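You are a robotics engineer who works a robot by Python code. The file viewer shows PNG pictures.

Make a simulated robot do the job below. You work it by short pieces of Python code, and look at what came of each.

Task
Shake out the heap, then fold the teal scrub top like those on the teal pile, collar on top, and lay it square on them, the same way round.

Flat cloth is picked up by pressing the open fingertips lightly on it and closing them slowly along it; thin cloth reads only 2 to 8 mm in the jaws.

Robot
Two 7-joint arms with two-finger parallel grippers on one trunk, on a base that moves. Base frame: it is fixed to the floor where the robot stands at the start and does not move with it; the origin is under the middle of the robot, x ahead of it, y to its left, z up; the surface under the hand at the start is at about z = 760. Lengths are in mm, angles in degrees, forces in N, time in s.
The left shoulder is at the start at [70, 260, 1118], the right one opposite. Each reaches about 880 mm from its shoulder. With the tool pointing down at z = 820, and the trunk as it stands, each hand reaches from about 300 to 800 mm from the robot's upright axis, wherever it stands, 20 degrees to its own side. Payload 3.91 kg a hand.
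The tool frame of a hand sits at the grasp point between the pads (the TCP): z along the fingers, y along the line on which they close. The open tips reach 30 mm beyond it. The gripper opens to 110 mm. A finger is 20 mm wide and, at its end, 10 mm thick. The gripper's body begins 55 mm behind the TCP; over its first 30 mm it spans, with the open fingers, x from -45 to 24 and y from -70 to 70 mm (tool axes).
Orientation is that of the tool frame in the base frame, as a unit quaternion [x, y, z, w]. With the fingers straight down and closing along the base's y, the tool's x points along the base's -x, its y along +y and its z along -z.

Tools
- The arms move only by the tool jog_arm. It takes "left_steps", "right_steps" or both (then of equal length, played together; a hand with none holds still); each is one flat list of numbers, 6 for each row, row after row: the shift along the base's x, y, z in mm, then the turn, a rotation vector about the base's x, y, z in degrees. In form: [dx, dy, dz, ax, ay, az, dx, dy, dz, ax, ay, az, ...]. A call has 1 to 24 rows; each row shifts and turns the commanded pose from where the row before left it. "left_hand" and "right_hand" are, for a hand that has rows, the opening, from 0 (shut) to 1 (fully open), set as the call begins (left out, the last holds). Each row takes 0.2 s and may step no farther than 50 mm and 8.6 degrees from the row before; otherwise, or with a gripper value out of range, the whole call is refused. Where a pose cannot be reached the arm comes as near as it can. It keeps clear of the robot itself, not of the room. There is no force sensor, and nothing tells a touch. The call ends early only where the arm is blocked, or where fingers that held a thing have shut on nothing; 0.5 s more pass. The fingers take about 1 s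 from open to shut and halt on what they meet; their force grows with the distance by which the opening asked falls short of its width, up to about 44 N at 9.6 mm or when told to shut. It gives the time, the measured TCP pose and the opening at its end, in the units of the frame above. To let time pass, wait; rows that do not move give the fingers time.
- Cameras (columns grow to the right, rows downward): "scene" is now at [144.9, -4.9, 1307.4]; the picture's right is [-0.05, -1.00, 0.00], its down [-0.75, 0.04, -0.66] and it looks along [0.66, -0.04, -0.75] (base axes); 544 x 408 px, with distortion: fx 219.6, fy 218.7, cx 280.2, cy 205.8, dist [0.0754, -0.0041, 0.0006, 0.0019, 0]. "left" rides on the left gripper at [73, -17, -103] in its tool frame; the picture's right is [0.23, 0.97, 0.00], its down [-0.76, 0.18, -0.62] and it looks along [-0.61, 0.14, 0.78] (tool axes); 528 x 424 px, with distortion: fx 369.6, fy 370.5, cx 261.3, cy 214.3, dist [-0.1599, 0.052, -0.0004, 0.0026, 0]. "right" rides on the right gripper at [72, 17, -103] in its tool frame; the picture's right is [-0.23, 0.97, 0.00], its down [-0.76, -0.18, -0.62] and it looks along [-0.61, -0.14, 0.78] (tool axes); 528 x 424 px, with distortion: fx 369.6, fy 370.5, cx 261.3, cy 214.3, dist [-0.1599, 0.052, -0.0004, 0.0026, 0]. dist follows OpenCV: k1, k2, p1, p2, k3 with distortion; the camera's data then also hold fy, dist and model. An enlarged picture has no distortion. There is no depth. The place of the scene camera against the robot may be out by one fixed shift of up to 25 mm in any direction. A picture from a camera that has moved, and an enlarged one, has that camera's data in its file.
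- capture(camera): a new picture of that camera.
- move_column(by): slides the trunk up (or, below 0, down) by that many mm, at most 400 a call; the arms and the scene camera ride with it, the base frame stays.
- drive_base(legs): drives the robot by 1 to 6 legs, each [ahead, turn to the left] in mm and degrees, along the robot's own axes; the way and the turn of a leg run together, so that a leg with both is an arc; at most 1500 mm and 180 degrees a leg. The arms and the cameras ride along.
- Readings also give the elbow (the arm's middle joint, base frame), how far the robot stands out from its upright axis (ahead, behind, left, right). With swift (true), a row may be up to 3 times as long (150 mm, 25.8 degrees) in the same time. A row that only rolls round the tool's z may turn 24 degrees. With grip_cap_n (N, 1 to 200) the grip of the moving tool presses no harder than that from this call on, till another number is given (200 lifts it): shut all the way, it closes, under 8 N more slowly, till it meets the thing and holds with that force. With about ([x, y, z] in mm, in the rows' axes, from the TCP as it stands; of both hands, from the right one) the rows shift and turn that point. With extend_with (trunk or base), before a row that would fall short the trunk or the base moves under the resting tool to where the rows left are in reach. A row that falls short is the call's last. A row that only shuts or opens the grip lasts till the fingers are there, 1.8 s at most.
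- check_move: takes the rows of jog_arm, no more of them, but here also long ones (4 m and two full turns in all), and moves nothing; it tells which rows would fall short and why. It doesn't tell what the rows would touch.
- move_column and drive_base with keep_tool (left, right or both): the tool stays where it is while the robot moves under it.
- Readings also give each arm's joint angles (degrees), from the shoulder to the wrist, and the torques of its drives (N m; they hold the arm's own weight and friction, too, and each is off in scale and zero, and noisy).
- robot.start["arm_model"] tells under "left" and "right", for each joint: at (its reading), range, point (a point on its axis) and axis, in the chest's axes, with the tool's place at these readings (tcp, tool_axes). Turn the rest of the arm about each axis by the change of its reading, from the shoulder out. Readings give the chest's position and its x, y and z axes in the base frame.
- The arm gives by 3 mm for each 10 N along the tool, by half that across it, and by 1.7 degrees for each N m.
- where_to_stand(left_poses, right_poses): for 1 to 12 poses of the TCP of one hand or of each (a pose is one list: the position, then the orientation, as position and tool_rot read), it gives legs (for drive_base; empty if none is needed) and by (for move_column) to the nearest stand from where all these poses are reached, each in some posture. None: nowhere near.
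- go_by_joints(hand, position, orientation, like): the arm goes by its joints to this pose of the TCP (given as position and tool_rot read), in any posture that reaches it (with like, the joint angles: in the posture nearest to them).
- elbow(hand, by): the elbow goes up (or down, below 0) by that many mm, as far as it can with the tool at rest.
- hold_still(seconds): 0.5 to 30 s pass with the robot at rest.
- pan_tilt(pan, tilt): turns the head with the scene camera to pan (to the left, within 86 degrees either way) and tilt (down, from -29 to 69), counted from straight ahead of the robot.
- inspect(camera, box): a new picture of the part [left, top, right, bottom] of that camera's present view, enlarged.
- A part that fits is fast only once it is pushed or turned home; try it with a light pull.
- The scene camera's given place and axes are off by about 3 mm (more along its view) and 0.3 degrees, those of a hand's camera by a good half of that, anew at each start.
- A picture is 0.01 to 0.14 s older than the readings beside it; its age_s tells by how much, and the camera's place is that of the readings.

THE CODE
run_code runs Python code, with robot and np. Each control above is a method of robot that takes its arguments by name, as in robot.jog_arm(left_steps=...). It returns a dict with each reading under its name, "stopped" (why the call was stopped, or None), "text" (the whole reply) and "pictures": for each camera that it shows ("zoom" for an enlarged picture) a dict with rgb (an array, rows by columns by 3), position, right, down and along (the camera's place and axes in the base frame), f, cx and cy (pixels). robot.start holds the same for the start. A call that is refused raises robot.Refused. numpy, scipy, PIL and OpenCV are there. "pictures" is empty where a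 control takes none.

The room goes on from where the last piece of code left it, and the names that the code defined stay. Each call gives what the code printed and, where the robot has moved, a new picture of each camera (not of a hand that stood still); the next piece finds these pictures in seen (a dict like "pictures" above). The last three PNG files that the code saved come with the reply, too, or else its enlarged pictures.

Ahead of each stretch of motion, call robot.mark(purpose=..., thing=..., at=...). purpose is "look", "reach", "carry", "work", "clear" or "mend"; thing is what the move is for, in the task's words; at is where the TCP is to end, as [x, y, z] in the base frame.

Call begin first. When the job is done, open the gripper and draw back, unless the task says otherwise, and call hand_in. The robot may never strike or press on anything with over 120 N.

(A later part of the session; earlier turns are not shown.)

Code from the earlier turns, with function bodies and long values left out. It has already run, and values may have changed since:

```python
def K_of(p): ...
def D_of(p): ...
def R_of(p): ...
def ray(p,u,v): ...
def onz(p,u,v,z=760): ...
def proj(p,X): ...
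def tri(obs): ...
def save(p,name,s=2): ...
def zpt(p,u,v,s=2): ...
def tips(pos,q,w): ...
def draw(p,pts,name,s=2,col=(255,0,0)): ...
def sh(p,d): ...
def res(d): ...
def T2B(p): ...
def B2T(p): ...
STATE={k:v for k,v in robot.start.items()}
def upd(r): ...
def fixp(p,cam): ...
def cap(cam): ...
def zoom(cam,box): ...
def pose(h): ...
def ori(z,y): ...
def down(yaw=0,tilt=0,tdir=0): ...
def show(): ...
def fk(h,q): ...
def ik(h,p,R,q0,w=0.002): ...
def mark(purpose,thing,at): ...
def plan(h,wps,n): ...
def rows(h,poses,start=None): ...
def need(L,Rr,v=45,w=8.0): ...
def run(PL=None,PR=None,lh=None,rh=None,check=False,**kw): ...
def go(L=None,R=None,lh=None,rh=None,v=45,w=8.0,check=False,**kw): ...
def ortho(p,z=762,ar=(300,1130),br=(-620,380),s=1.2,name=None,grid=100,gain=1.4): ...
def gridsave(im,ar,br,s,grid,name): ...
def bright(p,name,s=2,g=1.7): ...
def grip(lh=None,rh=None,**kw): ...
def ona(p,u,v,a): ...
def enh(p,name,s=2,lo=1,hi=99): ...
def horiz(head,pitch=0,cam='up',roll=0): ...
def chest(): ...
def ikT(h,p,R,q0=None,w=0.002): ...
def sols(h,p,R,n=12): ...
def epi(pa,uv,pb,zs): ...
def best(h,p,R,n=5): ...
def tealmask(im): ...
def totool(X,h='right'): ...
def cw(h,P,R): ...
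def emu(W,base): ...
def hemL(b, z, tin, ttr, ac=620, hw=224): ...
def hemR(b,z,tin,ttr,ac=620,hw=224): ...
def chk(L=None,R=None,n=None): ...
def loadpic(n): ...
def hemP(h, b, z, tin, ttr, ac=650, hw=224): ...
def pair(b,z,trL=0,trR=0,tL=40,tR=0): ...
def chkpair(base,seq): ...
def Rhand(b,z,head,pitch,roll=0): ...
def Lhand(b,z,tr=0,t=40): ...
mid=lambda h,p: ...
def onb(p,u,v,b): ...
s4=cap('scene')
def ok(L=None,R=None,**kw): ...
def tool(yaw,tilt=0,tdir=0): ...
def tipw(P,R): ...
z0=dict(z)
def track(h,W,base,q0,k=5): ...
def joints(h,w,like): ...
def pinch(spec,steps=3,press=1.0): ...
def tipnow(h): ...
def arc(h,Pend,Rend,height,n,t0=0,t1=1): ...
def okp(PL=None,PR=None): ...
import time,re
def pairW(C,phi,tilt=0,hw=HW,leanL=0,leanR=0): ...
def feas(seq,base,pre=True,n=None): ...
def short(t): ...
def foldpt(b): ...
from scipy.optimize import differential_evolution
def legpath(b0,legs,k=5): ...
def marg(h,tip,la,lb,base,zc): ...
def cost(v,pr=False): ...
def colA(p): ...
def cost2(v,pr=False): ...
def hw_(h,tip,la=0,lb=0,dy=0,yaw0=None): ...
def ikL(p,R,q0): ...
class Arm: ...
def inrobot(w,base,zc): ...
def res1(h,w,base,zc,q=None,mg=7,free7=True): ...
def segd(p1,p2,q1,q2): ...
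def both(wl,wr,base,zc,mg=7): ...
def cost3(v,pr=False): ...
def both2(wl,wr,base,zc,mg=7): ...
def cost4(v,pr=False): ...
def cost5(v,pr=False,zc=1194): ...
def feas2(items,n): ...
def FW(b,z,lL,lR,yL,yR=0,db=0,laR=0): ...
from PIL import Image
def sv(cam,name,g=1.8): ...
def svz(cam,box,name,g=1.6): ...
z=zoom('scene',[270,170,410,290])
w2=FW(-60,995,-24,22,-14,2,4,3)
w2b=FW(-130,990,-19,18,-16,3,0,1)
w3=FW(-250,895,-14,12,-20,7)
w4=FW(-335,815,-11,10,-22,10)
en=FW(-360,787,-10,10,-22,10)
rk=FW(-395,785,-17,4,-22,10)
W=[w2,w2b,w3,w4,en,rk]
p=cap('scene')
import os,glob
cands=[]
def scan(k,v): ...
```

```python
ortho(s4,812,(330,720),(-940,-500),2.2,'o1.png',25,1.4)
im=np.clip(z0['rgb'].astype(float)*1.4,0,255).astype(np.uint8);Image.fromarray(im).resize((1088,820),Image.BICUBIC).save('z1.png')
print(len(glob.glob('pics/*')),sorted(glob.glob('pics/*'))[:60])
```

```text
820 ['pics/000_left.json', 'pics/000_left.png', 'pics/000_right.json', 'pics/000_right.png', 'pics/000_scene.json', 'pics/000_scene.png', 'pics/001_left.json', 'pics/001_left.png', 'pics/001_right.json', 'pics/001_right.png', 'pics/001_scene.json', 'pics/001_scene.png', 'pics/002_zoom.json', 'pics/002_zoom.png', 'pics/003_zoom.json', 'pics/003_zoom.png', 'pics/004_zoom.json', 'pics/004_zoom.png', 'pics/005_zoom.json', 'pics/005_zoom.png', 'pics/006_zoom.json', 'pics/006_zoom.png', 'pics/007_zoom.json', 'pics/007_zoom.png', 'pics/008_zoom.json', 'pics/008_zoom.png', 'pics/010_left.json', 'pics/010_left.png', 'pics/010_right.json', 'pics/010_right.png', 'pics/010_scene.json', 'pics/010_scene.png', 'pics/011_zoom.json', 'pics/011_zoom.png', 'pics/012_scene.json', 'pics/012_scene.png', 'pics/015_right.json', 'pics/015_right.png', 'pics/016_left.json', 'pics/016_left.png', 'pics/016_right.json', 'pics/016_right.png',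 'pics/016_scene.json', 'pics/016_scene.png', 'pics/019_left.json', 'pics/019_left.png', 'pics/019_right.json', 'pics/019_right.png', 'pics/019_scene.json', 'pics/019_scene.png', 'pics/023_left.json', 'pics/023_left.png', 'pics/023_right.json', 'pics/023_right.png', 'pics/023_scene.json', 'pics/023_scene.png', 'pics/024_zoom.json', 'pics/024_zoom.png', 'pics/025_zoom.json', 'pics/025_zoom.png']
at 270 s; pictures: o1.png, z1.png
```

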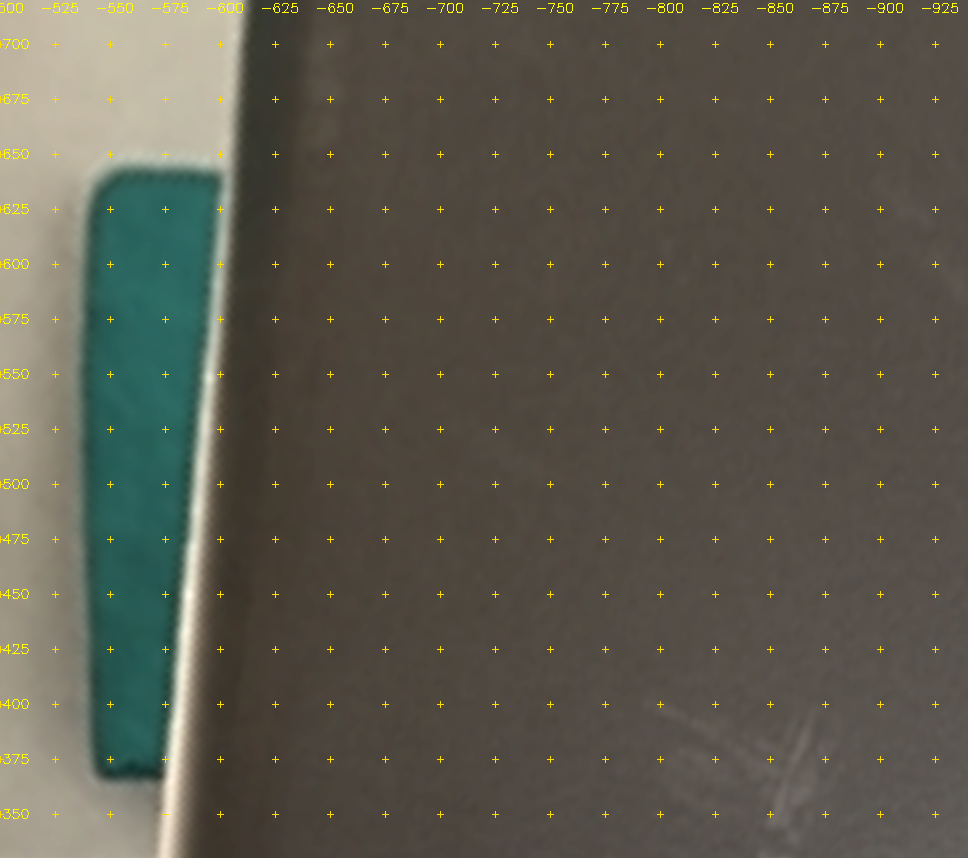

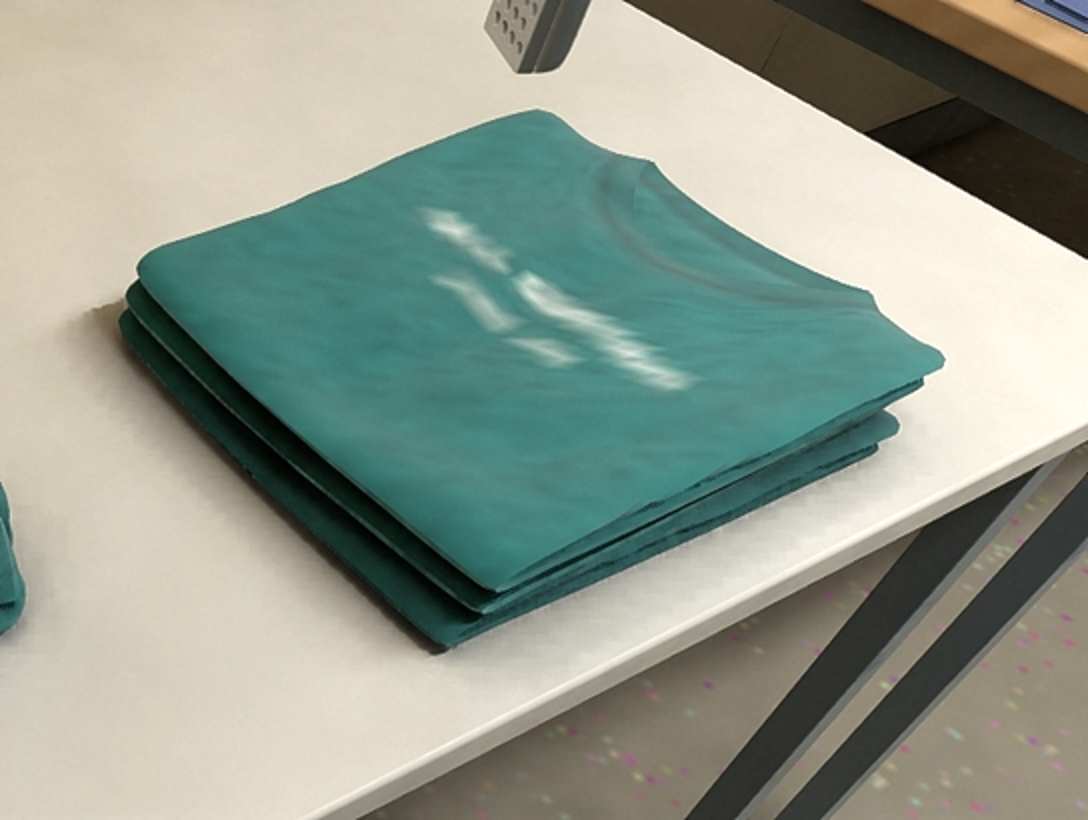

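```python
aL,aR=542,742
w2=FW(-60,995,-24,22,-14,2,4,3);w2b=FW(-130,990,-19,18,-16,3,0,1);w3=FW(-250,900,-14,14,-20,6);w4=FW(-330,825,-11,12,-21,8);en=FW(-358,794,-10,12,-21,8)
W=[w2,w2b,w3,w4,en]
if ok([w[0] for w in W],[w[1] for w in W],v=25,w=5):
    mark('work','teal scrub top (half fold, hem up to the shoulders)',en[0][0])
    go([w[0] for w in W],[w[1] for w in W],v=22,w=5)
show();print(tipnow('left'),tipnow('right'))
sv('scene','s.png',1.5);pl=sv('left','l.png',1.8);pr=sv('right','r.png',1.5)
```

```text
left [ 541.7 -352.9  823.3] z [-0.0, -0.18, -0.98] y [0.36, 0.92, -0.17] w 5.0 q [90.7, -18.7, -104.0, 88.8, -65.6, 1.2, 158.0] elb [ 505.1  -81.  1143. ]
right [ 743.3 -363.6  822.4] z [0.0, 0.21, -0.98] y [0.14, -0.97, -0.21] w 4.0 q [98.8, 33.9, -120.1, 96.9, -52.1, 6.0, -16.3] elb [ 661.6 -618.5 1182. ]
t 276.0 base [ 143.  -318.6] 18.4 chest [ 142.4 -318.6 1146.7] trunk [-657.0, 283.0] head [-44.9, 50.1] stopped None
[ 541.7 -358.2  793.8] [ 743.4 -357.2  793.1]
at 276 s; pictures: scene, right, left, s.png, l.png, r.png
```

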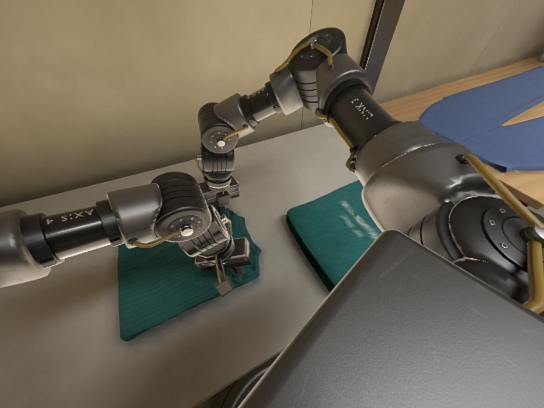

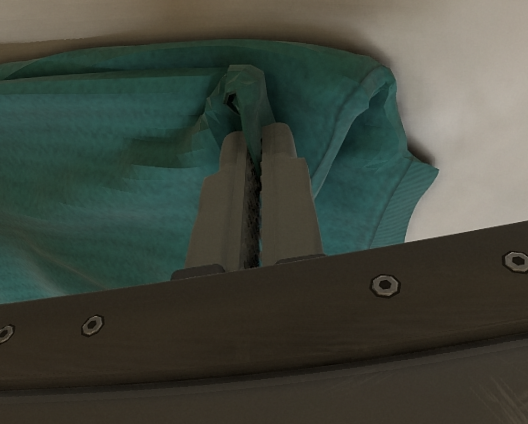

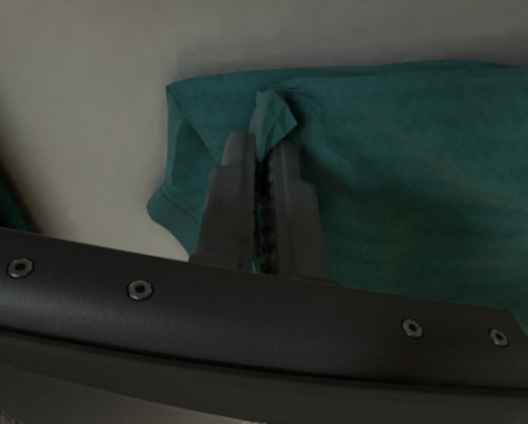

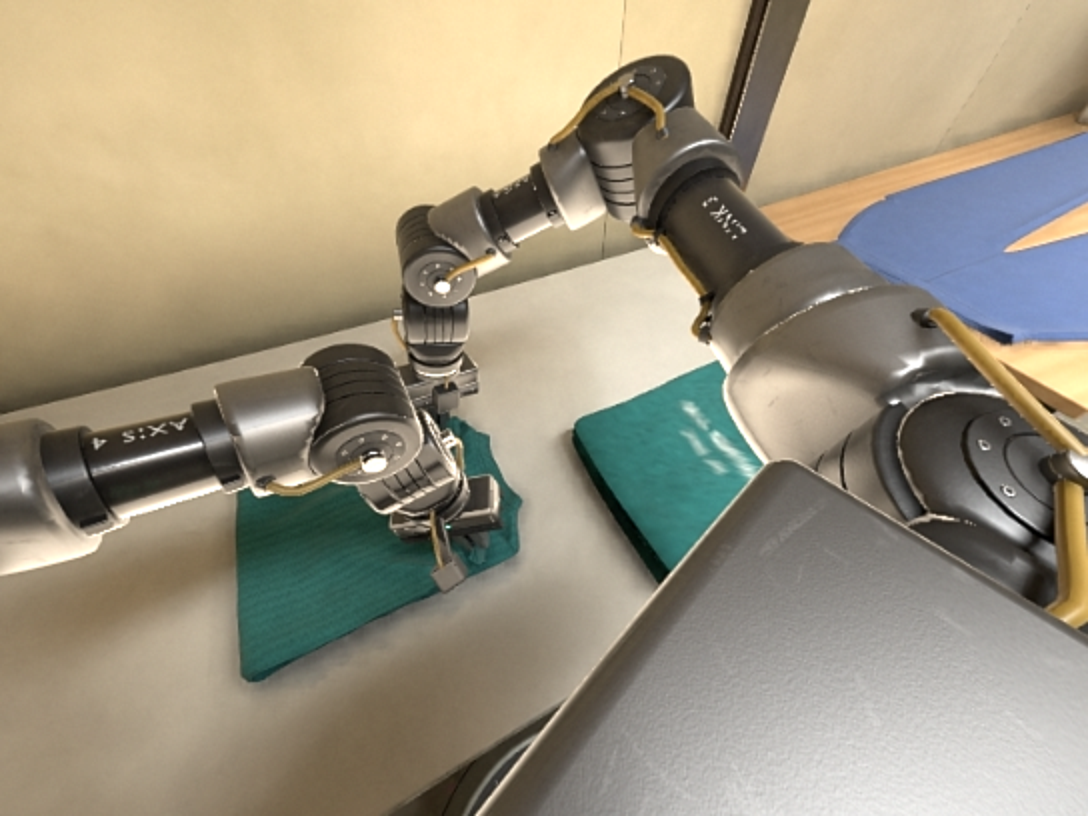

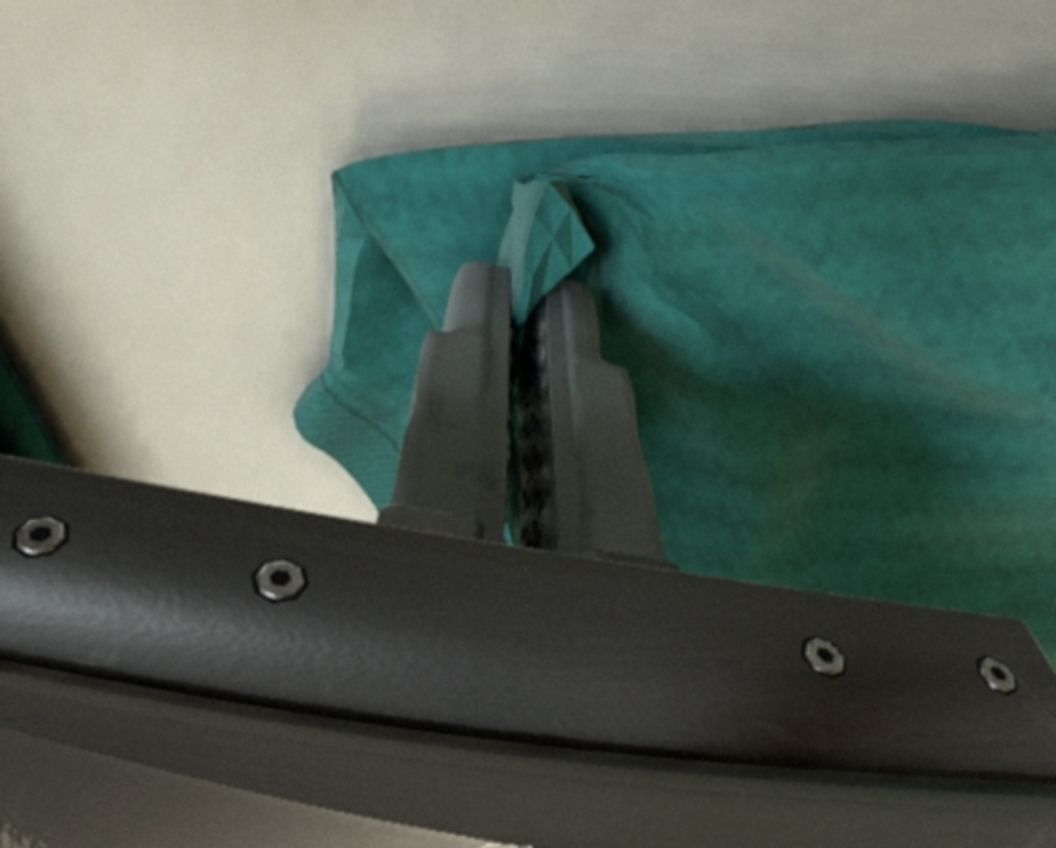

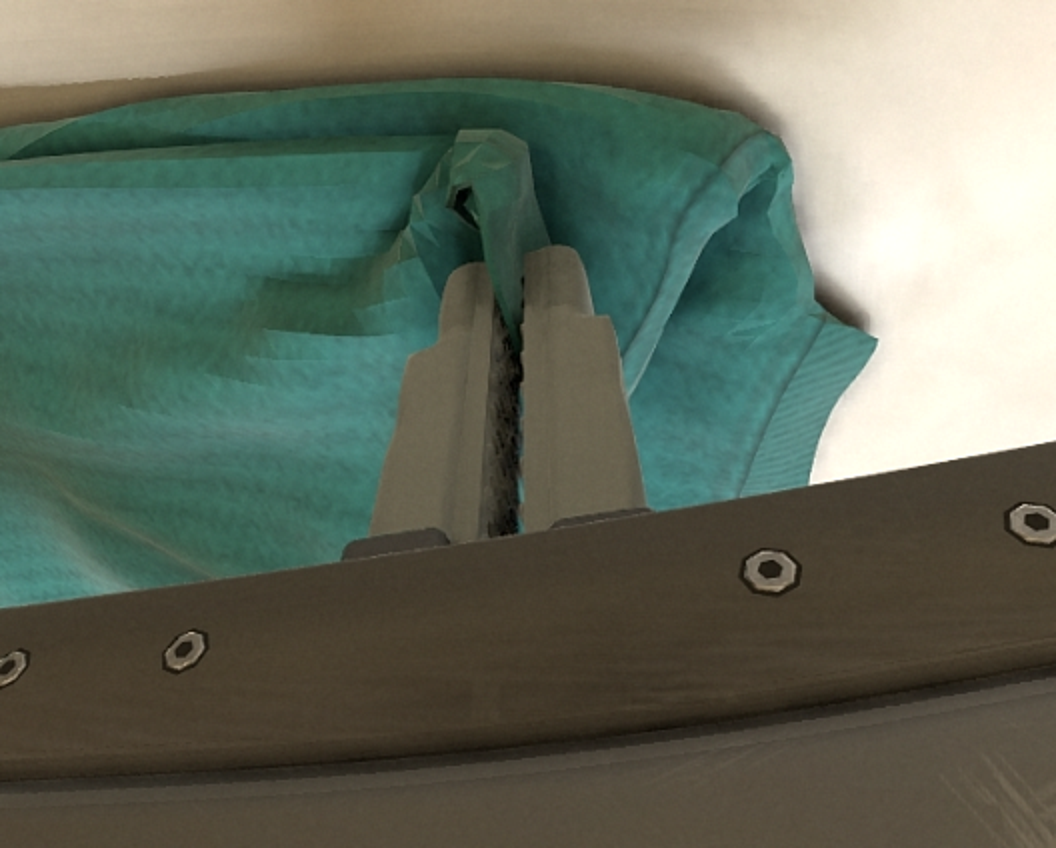

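```python
ortho(pl,772,(480,640),(-450,-270),4,'o1.png',10,2.0);ortho(pr,775,(660,820),(-450,-270),4,'o2.png',10,1.5)
p=zoom('scene',[100,180,300,360]);ortho(p,772,(470,830),(-460,0),2,'z1.png',25,1.6)
```

```text
at 276 s; pictures: o1.png, o2.png, z1.png
```

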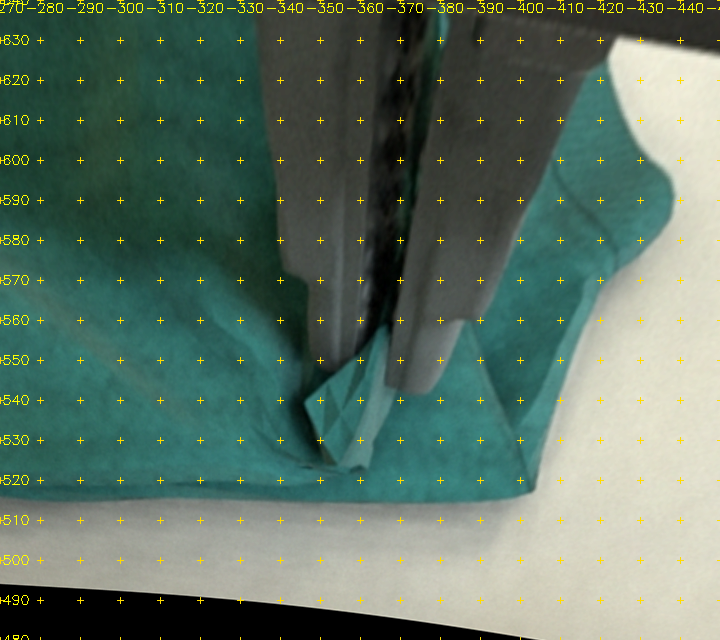

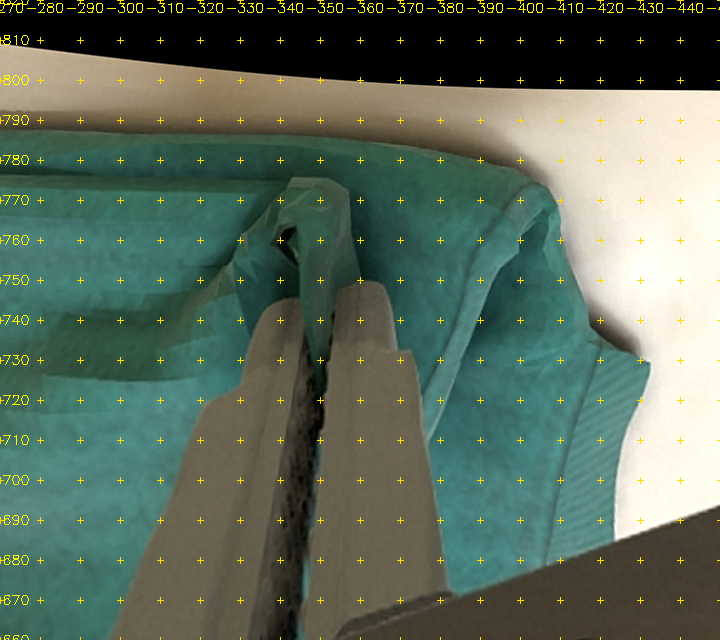

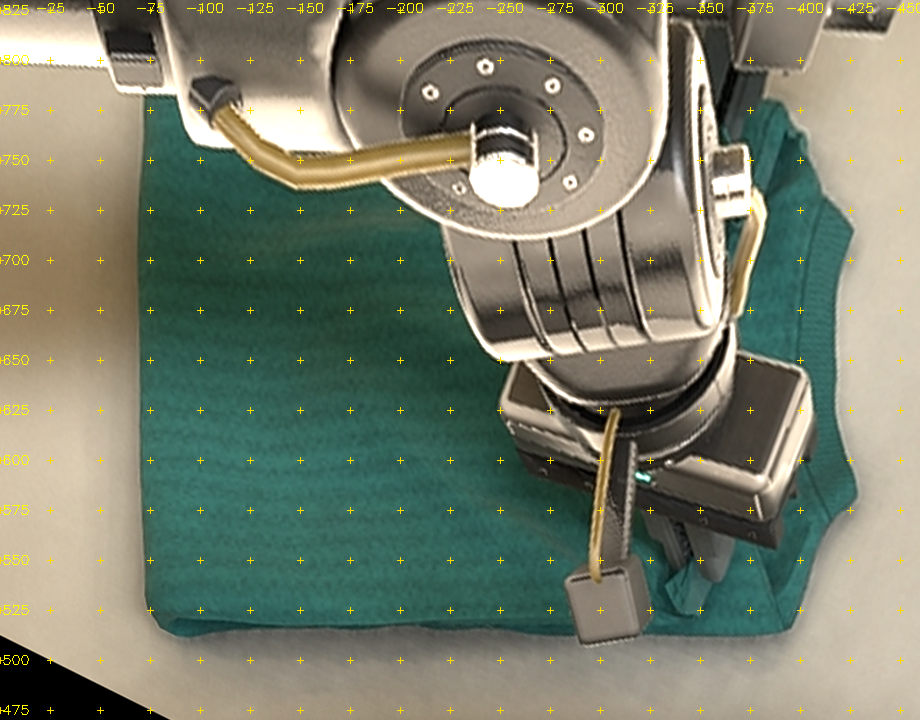

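```python
aL,aR=541,744
e1=FW(-370,800,-12,13,-20,7);e2=FW(-376,786,-13,14,-20,7)
W=[e1,e2]
if ok([w[0] for w in W],[w[1] for w in W],v=10,w=3):
    go([w[0] for w in W],[w[1] for w in W],v=10,w=3)
show();print(tipnow('left'),tipnow('right'))
pl=cap('left');pr=cap('right')
ortho(pl,772,(480,640),(-450,-270),4,'o1.png',10,2.0);ortho(pr,775,(660,820),(-450,-270),4,'o2.png',10,1.5)
p=zoom('scene',[100,180,300,360]);ortho(p,772,(470,830),(-460,0),2,'z1.png',25,1.6)
```

```text
left [ 542.1 -369.   815.2] z [0.0, -0.22, -0.98] y [0.34, 0.92, -0.21] w 5.2 q [86.1, -18.9, -101.3, 86.2, -67.1, -2.4, 156.6] elb [ 502.9  -83.3 1119. ]
right [ 744.  -383.2  815.3] z [-0.0, 0.24, -0.97] y [0.12, -0.96, -0.24] w 4.0 q [97.7, 37.5, -120.3, 97.6, -50.2, 5.7, -18.4] elb [ 656.4 -641.5 1176. ]
t 278.1 base [ 143.  -318.6] 18.4 chest [ 142.5 -318.9 1149.1] trunk [-657.0, 283.0] head [-44.9, 50.1] stopped None
[ 542.1 -375.6  785.9] [ 743.9 -376.   786.2]
at 278 s; pictures: scene, right, left, o1.png, o2.png, z1.png
```

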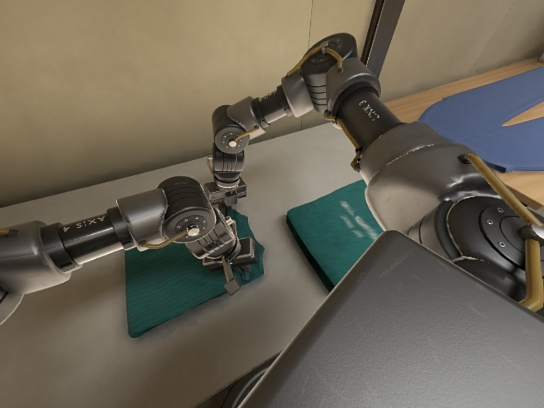

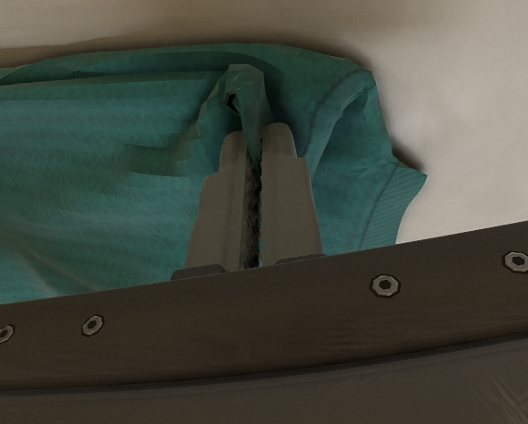

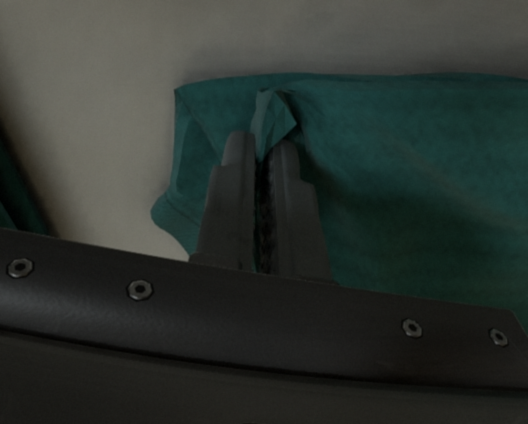

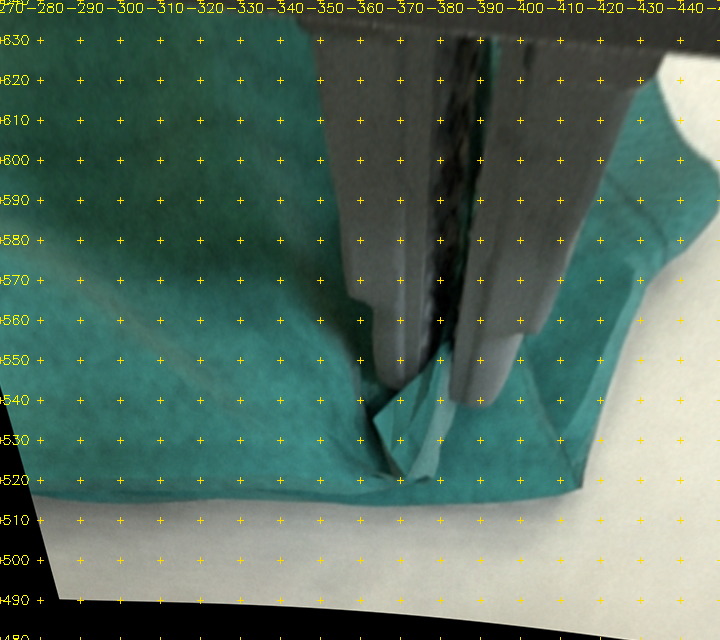

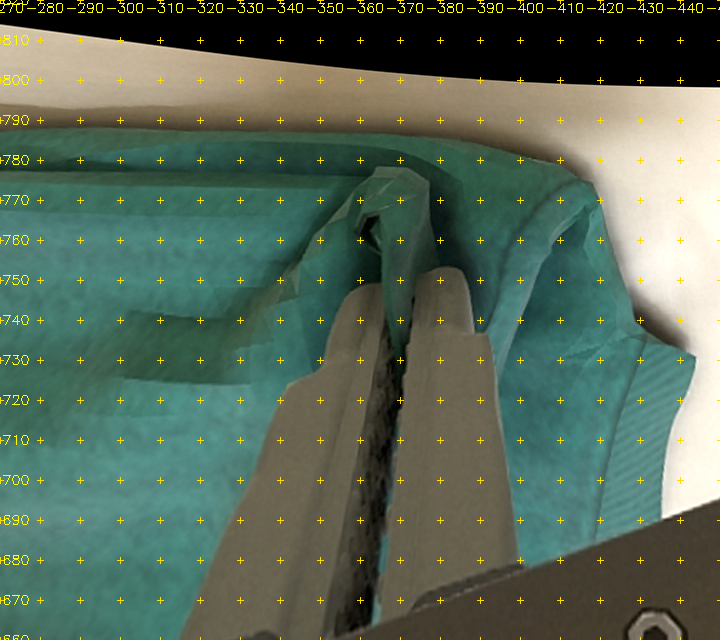

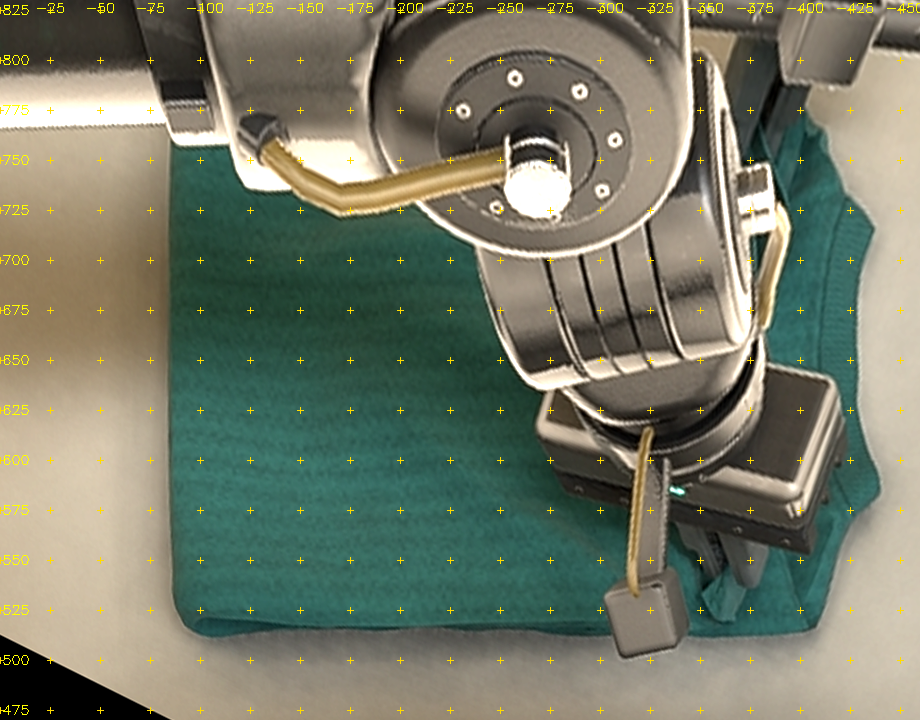

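```python
rk=FW(-408,786,-21,6,-20,7);up=(hw_('left',(535,-385,875),0,-16,-22),hw_('right',(748,-425,875),0,0,8))
W=[rk,up]
if ok([w[0] for w in W],[w[1] for w in W],v=14,w=4):
    mark('clear','teal scrub top (half fold)',up[0][0])
    grip(lh=0.2,rh=0.2)
    go([rk[0]],[rk[1]],v=12,w=4)
    go([up[0]],[up[1]],v=30,w=6)
show();print(tipnow('left'),tipnow('right'))
pl=cap('left');pr=cap('right')
ortho(pl,775,(480,720),(-480,-240),3,'o1.png',20,2.0);ortho(pr,778,(600,820),(-480,-240),3,'o2.png',20,1.5)
p=zoom('scene',[100,180,300,360]);ortho(p,772,(470,830),(-460,0),2,'z1.png',25,1.6)
```

```text
left [ 533.9 -377.2  903.5] z [0.0, -0.27, -0.96] y [0.37, 0.89, -0.25] w 22.3 q [94.7, -17.1, -92.2, 93.2, -70.5, 3.4, 160.9] elb [ 504.8  -72.1 1174. ]
right [ 747.2 -424.9  905.2] z [0.0, 0.0, -1.0] y [0.14, -0.99, -0.0] w 21.8 q [111.6, 34.2, -123.1, 99.8, -66.7, 14.1, -16.1] elb [ 646.1 -625.7 1252. ]
t 281.8 base [ 142.9 -318.5] 18.4 chest [ 142.3 -318.9 1146.6] trunk [-657.0, 283.0] head [-44.9, 50.1] stopped None
[ 534.  -385.3  874.6] [ 747.2 -424.8  875.2]
at 282 s; pictures: scene, right, left, o1.png, o2.png, z1.png
```

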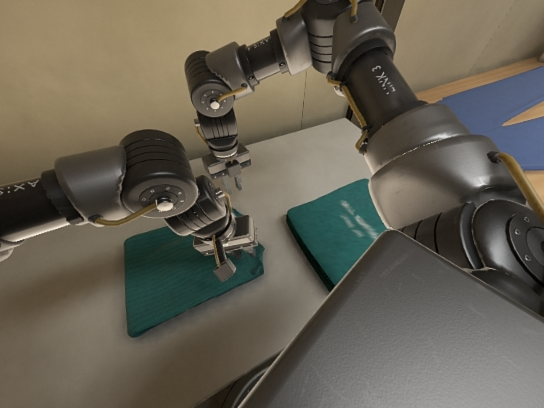

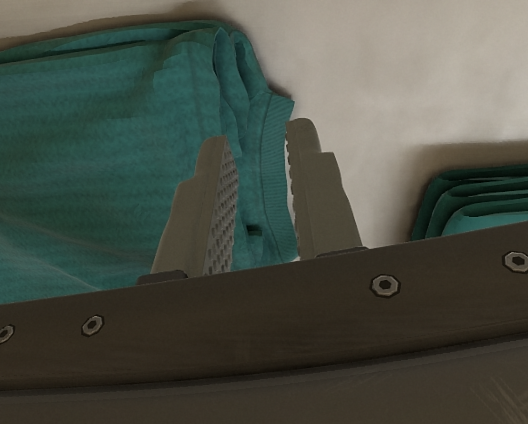

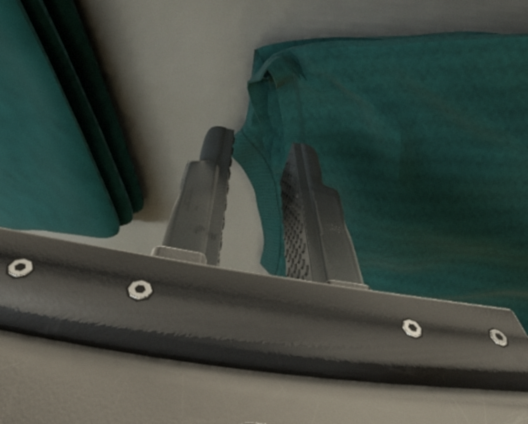

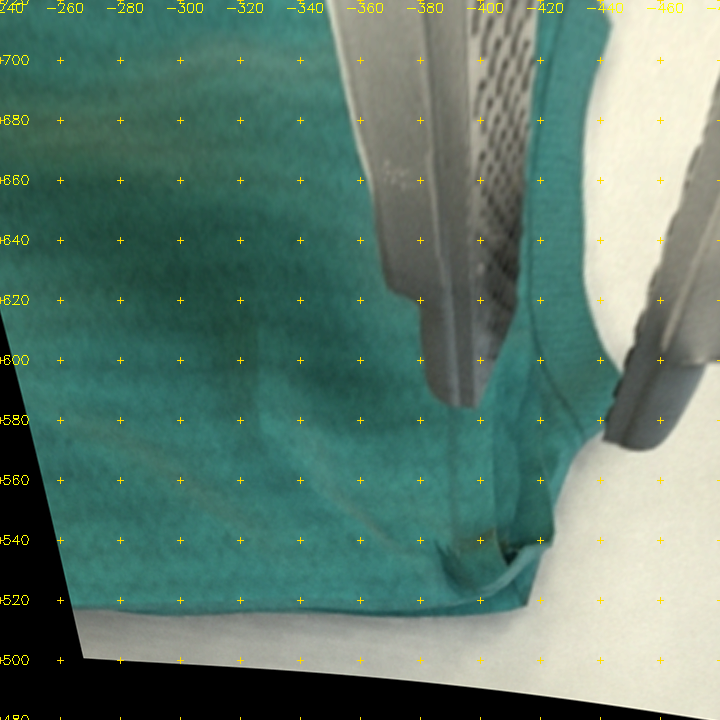

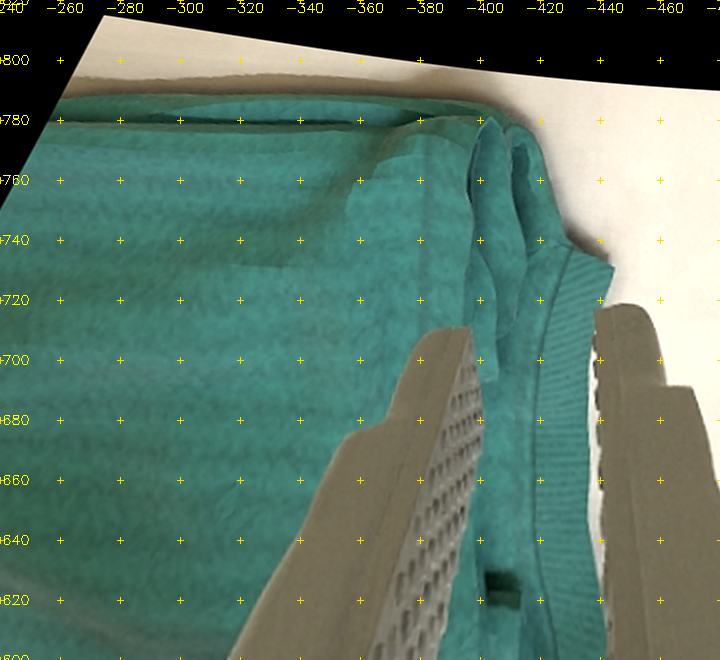

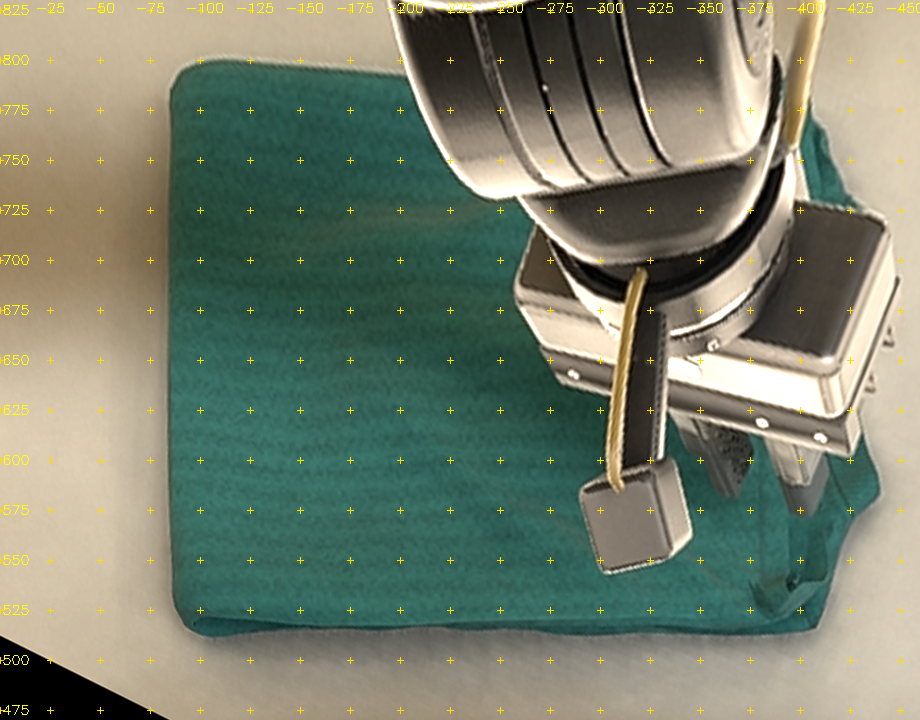

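```python
DY=18
def q7pen(q):
    q7=((q[6]+90)%360)-90
    return max(0,q7-160)*2
def both3(wl,wr,base,zc,mg=8):
    el,er,dd,ql,qr=both(wl,wr,base,zc,mg)
    return el+q7pen(ql),er+q7pen(qr),dd,ql,qr
def cross(h,w,base,zc):
    p,Rm=inrobot(w,base,zc);wr=p-190*Rm[:,2];sg=1 if h=='left' else -1
    return np.degrees(np.arctan2(260-sg*wr[1],wr[0]-70))
def LAY(b,z,lL,lR,laL=0,laR=0,aLp=629,aRp=417,dyL=-DY,dyR=DY): return (hw_('left',(aLp,b,z),laL,lL,dyL,-180),hw_('right',(aRp,b,z),laR,lR,dyR,0))
PK0=(hw_('left',(537,-402,765),3,8.5,-DY),hw_('right',(766,-402,765),-3,8.5,DY))
PK1=(hw_('left',(545,-378,768),6,18,-DY),hw_('right',(757,-378,768),-6,18,DY))
def cost6(v,pr=False):
    a,b,tp,tl,d,zl,lL,lR=v
    B1=(a,b,tp);B2=legpath((a,b,tl),[(d,0)],1)[-1]
    T=[(PK0,B1,1147),(PK1,B1,1147),(LAY(-548,1100,lL,lR),B2,zl),(LAY(-700,975,(lL+25)/2,(lR+25)/2),B2,zl),(LAY(-832,828,24,25),B2,zl),(LAY(-872,830,12,20),B2,zl)]
    c=0
    for (wl,wr),p,z_ in T:
        el,er,dd,ql,qr=both3(wl,wr,p,z_);cl=cross('left',wl,p,z_);cr=cross('right',wr,p,z_)
        c+=el+er+max(0,150-dd)*.5+3*max(0,cl-50)+3*max(0,cr-50)
        if pr:print(np.round(p),round(el),round(er),round(dd),round(cl),round(cr),ql.round(),qr.round())
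    return c+0.05*(abs(lL-15)+abs(lR-15))+0.01*abs(d)+0.01*(tp-tl)
bd=[(30,200),(-700,-480),(15,55),(-50,-10),(-1,1),(1147,1300),(0,40),(10,50)]
t0=time.time()
r=differential_evolution(cost6,bd,x0=[90,-610,35,-28,0,1220,20,40],maxiter=25,popsize=7,seed=2,tol=1e-4,polish=False)
print(r.x.round(1),r.fun,time.time()-t0);cost6(r.x,True);X6=r.x
```

```text
[ 121.  -556.4   20.8  -43.5   -0.7 1214.4   13.5   49.9] 17.328234926530534 29.244447708129883
[ 121. -556.   21.] 0 0 183 40 13 [  92.   -8. -112.   95.  -76.   -4.  155.] [  89.    1. -117.   46.  -62.   23.  -36.]
[ 121. -556.   21.] 0 0 199 41 13 [  96.  -15. -120.   95.  -76.   -3.  160.] [  87.    6. -112.   51.  -55.   23.  -35.]
[ 121. -556.  -44.] 0 0 213 -10 54 [ 147.   40. -134.  130.  -76.   37.    9.] [ 94.  -8. -78. 112. -48.  16. 159.]
[ 121. -556.  -44.] 0 0 212 8 38 [ 116.   18. -126.  104.  -76.   28.   11.] [ 90.   6. -90. 112. -56.  17. 139.]
[ 121. -556.  -44.] 3 0 171 18 26 [  92.  -10. -139.   51.  -76.   37.   -9.] [  83.   12. -104.   99.  -59.   10.  115.]
[ 121. -556.  -44.] 0 0 193 17 24 [  91.   -4. -123.   53.  -76.   22.   -8.] [  86.   13. -105.   97.  -61.    9.  113.]
at 282 s; pictures: none, as the robot has not moved
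```

```python
def cost7(v,pr=False):
    a,b,tl,zl,lL,lR,laL=v
    B2=(a,b,tl)
    T=[(LAY(-548,1100,lL,lR),B2,zl),(LAY(-700,975,(lL+22)/2,(lR+25)/2,laL/2),B2,zl),(LAY(-832,828,20,25,laL),B2,zl),(LAY(-872,830,8,20,laL),B2,zl)]
    c=0
    for (wl,wr),p,z_ in T:
        el,er,dd,ql,qr=both3(wl,wr,p,z_);cl=cross('left',wl,p,z_);cr=cross('right',wr,p,z_)
        c+=el+er+max(0,150-dd)*.5+3*max(0,cl-49)+3*max(0,cr-49)
        if pr:print(np.round(p),round(el),round(er),round(dd),round(cl),round(cr),ql.round(),qr.round())
    return c+0.05*(abs(lL-15)+abs(lR-15))+0.1*abs(laL-6)
bd=[(0,200),(-720,-450),(-60,-10),(1147,1300),(0,40),(10,45),(0,14)]
t0=time.time()
r=differential_evolution(cost7,bd,x0=[90,-560,-38,1200,20,40,6],maxiter=35,popsize=7,seed=2,tol=1e-4,polish=False)
print(r.x.round(1),r.fun,time.time()-t0);cost7(r.x,True);X7=r.x
for a,b in[(121,-556),(80,-530),(60,-560),(80,-490)]:
  for tp in (15,22,30):
    print(a,b,tp,[np.round(both3(w[0],w[1],(a,b,tp),1147)[:3]).tolist() for w in(PK0,PK1)])
```

```text
[ 196.2 -458.7  -51.5 1209.7   15.7   41.5    5.9] 1.5481805709245893 24.71706247329712
[ 196. -459.  -51.] 0 0 212 3 49 [ 139.   35. -117.  134.  -76.   43.   34.] [101.   1. -77. 123. -52.  25. 159.]
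[ 196. -459.  -51.] 0 0 201 16 31 [ 115.   12. -121.  104.  -76.   30.   26.] [ 94.  14. -91. 116. -60.  23. 129.]
[ 196. -459.  -51.] 0 0 152 22 18 [  92.  -14. -137.   49.  -76.   35.    3.] [  86.   18. -106.   96.  -62.   16.  100.]
[ 196. -459.  -51.] 0 0 177 22 16 [  91.   -7. -121.   54.  -75.   17.    5.] [  88.   18. -108.   93.  -64.   15.   97.]
121 -556 15 [[2.0, 0.0, 130.0], [12.0, 0.0, 157.0]]
121 -556 22 [[0.0, 0.0, 191.0], [2.0, 0.0, 206.0]]
121 -556 30 [[11.0, 0.0, 230.0], [28.0, 0.0, 218.0]]
80 -530 15 [[0.0, 13.0, 126.0], [0.0, 0.0, 97.0]]
80 -530 22 [[1.0, 0.0, 154.0], [18.0, 0.0, 187.0]]
80 -530 30 [[32.0, 0.0, 232.0], [47.0, 0.0, 218.0]]
60 -560 15 [[0.0, 28.0, 105.0], [0.0, 27.0, 130.0]]
60 -560 22 [[0.0, 12.0, 130.0], [8.0, 0.0, 114.0]]
60 -560 30 [[24.0, 0.0, 197.0], [37.0, 0.0, 218.0]]
80 -490 15 [[0.0, 0.0, 105.0], [13.0, 0.0, 141.0]]
80 -490 22 [[20.0, 0.0, 195.0], [37.0, 0.0, 218.0]]
80 -490 30 [[51.0, 0.0, 232.0], [65.0, 0.0, 218.0]]
at 282 s; pictures: none, as the robot has not moved
```

```python
def cost8(v,pr=False):
    a,b,tl,zl,lL,lR,laL,tp=v
    c=cost7(v[:7],pr)
    for wl,wr in (PK0,PK1):
        el,er,dd,ql,qr=both3(wl,wr,(a,b,tp),1147);c+=el+er+max(0,150-dd)*.5+3*max(0,cross('left',wl,(a,b,tp),1147)-49)
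        if pr:print(round(el),round(er),round(dd),ql.round(),qr.round())
    return c
bd=[(100,230),(-600,-470),(-60,-30),(1147,1300),(0,40),(25,48),(0,14),(12,32)]
t0=time.time()
r=differential_evolution(cost8,bd,x0=[150,-530,-47,1210,15,45,8,21],maxiter=30,popsize=6,seed=2,tol=1e-4,polish=False)
print(r.x.round(1),r.fun,time.time()-t0);cost8(r.x,True);X8=r.x
```

```text
[ 111.5 -541.8  -40.8 1223.3   17.9   47.2    6.    18.9] 8.789239609967249 26.01372528076172
[ 112. -542.  -41.] 0 0 213 -3 51 [ 141.   31. -133.  123.  -76.   37.    6.] [ 95.  -5. -79. 113. -50.  16. 159.]
[ 112. -542.  -41.] 0 0 196 13 35 [ 114.   11. -127.   97.  -76.   28.    8.] [ 90.   9. -91. 112. -56.  16. 138.]
[ 112. -542.  -41.] 1 0 151 21 22 [  90.  -15. -139.   44.  -76.   32.  -10.] [  83.   15. -105.   98.  -58.   10.  113.]
[ 112. -542.  -41.] 0 0 177 21 20 [  90.   -8. -122.   50.  -74.   15.   -7.] [  85.   16. -107.   96.  -60.    9.  111.]
0 0 167 [  92.   -9. -112.   94.  -76.   -4.  156.] [  88.   -2. -119.   40.  -62.   27.  -40.]
0 0 184 [  96.  -15. -120.   93.  -76.   -2.  160.] [  87.    3. -113.   46.  -56.   26.  -38.]
at 282 s; pictures: none, as the robot has not moved
```

```python
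def pickcost(a,b,tp,zc=1147):
    c=0
    for wl,wr in (PK0,PK1):
        el,er,dd,ql,qr=both3(wl,wr,(a,b,tp),zc);c+=el+er+max(0,150-dd)*.5+3*max(0,cross('left',wl,(a,b,tp),zc)-49)
    return c
for a in (110,140,170,200):
    row=[]
    for b in (-470,-500,-530,-560):
        lc=min((cost7([a,b,tl,1215,42,42,7])-2.8,tl) for tl in (-40,-44,-48,-52,-56))
        pc=min((pickcost(a,b,tp),tp) for tp in (14,18,22,26))
        row.append('%4.0f@%d/%3.0f@%d'%(lc[0],lc[1],pc[0],pc[1]))
    print(a,row)
```

```text
110 ['  80@-52/ 33@14', '  68@-44/ 17@18', '  60@-44/  4@18', '  64@-40/  2@22']
140 ['  41@-52/ 60@14', '  34@-48/ 39@22', '  41@-44/ 18@22', '  54@-40/  5@22']
170 ['  14@-52/ 88@14', '  18@-48/ 66@18', '  33@-44/ 40@26', '  51@-44/ 17@26']
200 ['   5@-52/128@14', '  25@-52/ 99@18', '  45@-52/ 71@22', '  65@-48/ 43@26']
at 282 s; pictures: none, as the robot has not moved
```

```python
def basenow():
    x,y,h=STATE['robot x, y, heading'];p=B2T([x,y,0]);return (p[0],p[1],h-25)
cb=basenow();print(cb)
def legs_to(cb,tgt,rev):
    d=np.array(tgt[:2])-cb[:2];br=np.degrees(np.arctan2(*( (-d if rev else d)[::-1])))
    return [[float(br-cb[2]),0][::-1],[float(np.linalg.norm(d)*(-1 if rev else 1)),0],[0,float(tgt[2]-br)]]
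legs=legs_to(cb,(128,-555,21),True);print(legs,np.round(legpath(cb,legs)[-1]))
B=(128,-555,21,1147)
pre=(hw_('left',(537,-402,835),3,8.5,-DY),hw_('right',(766,-402,835),-3,8.5,DY))
t=feas2([(pre,B),(PK0,B),(PK1,B)],[6,4,4]);print(t)
if short(t)=='OK':
    mark('reach','folded teal scrub top (collar end)',pre[0][0])
    r=upd(robot.drive_base(legs=legs));print(r['stopped'])
    upd(robot.pan_tilt(pan=0,tilt=52))
    show()
```

```text
(np.float64(142.8721374009776), np.float64(-318.523550706186), 18.4)
[[0, 68.00137554002964], [-236.94364634124156, 0], [0, -65.40137554002965]] [ 128. -555.   21.]
every row is in reach
None
left [ 514.8 -597.3  902.7] z [0.01, -0.27, -0.96] y [0.34, 0.91, -0.25] w 22.3 q [94.4, -16.9, -92.2, 93.4, -70.4, 3.2, 161.0] elb [ 473.8 -292.5 1173. ]
right [ 729.6 -637.2  904.4] z [0.0, -0.0, -1.0] y [0.18, -0.98, 0.0] w 21.8 q [111.5, 34.0, -123.1, 99.7, -67.0, 14.0, -16.1] elb [ 636.3 -840.7 1251. ]
t 290.8 base [ 121.2 -555.4] 20.700000000000003 chest [ 121.3 -554.2 1146.6] trunk [-657.0, 283.0] head [0.0, 52.0] stopped None
at 291 s; pictures: scene, right, left
```

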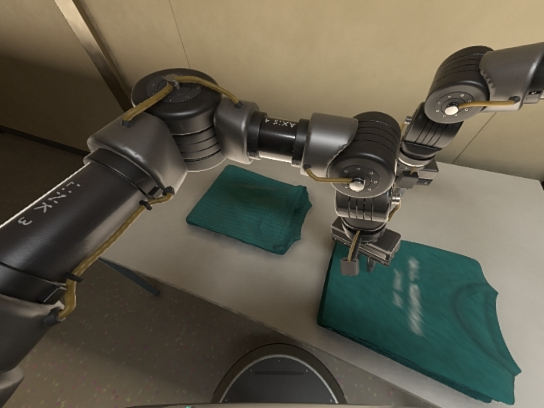

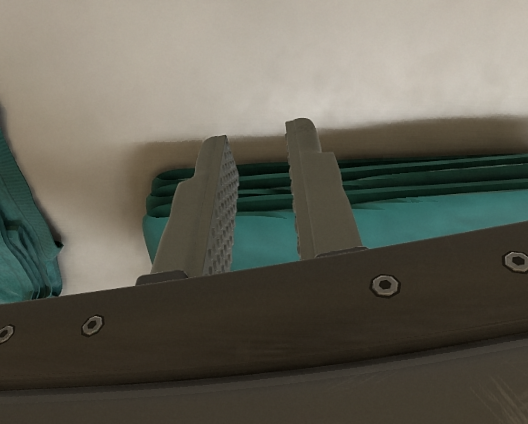

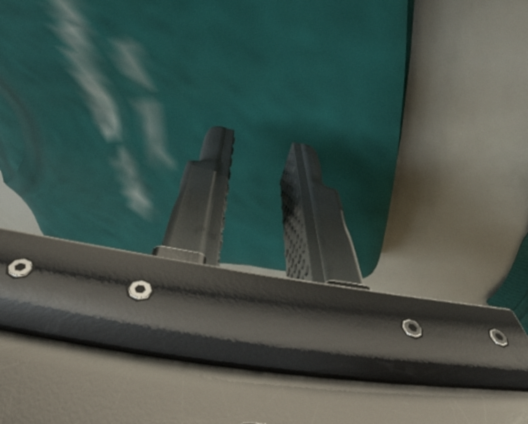

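```python
PILE_s=cap('scene');PILE_l=cap('left');PILE_r=cap('right')
zA=svz('scene',[180,155,325,265],'z1.png',1.7)
zB=svz('scene',[304,228,544,408],'z2.png',1.5)
ortho(zB,812,(340,720),(-930,-500),2.4,'o1.png',25,1.4)
```

```text
at 291 s; pictures: z1.png, z2.png, o1.png
```

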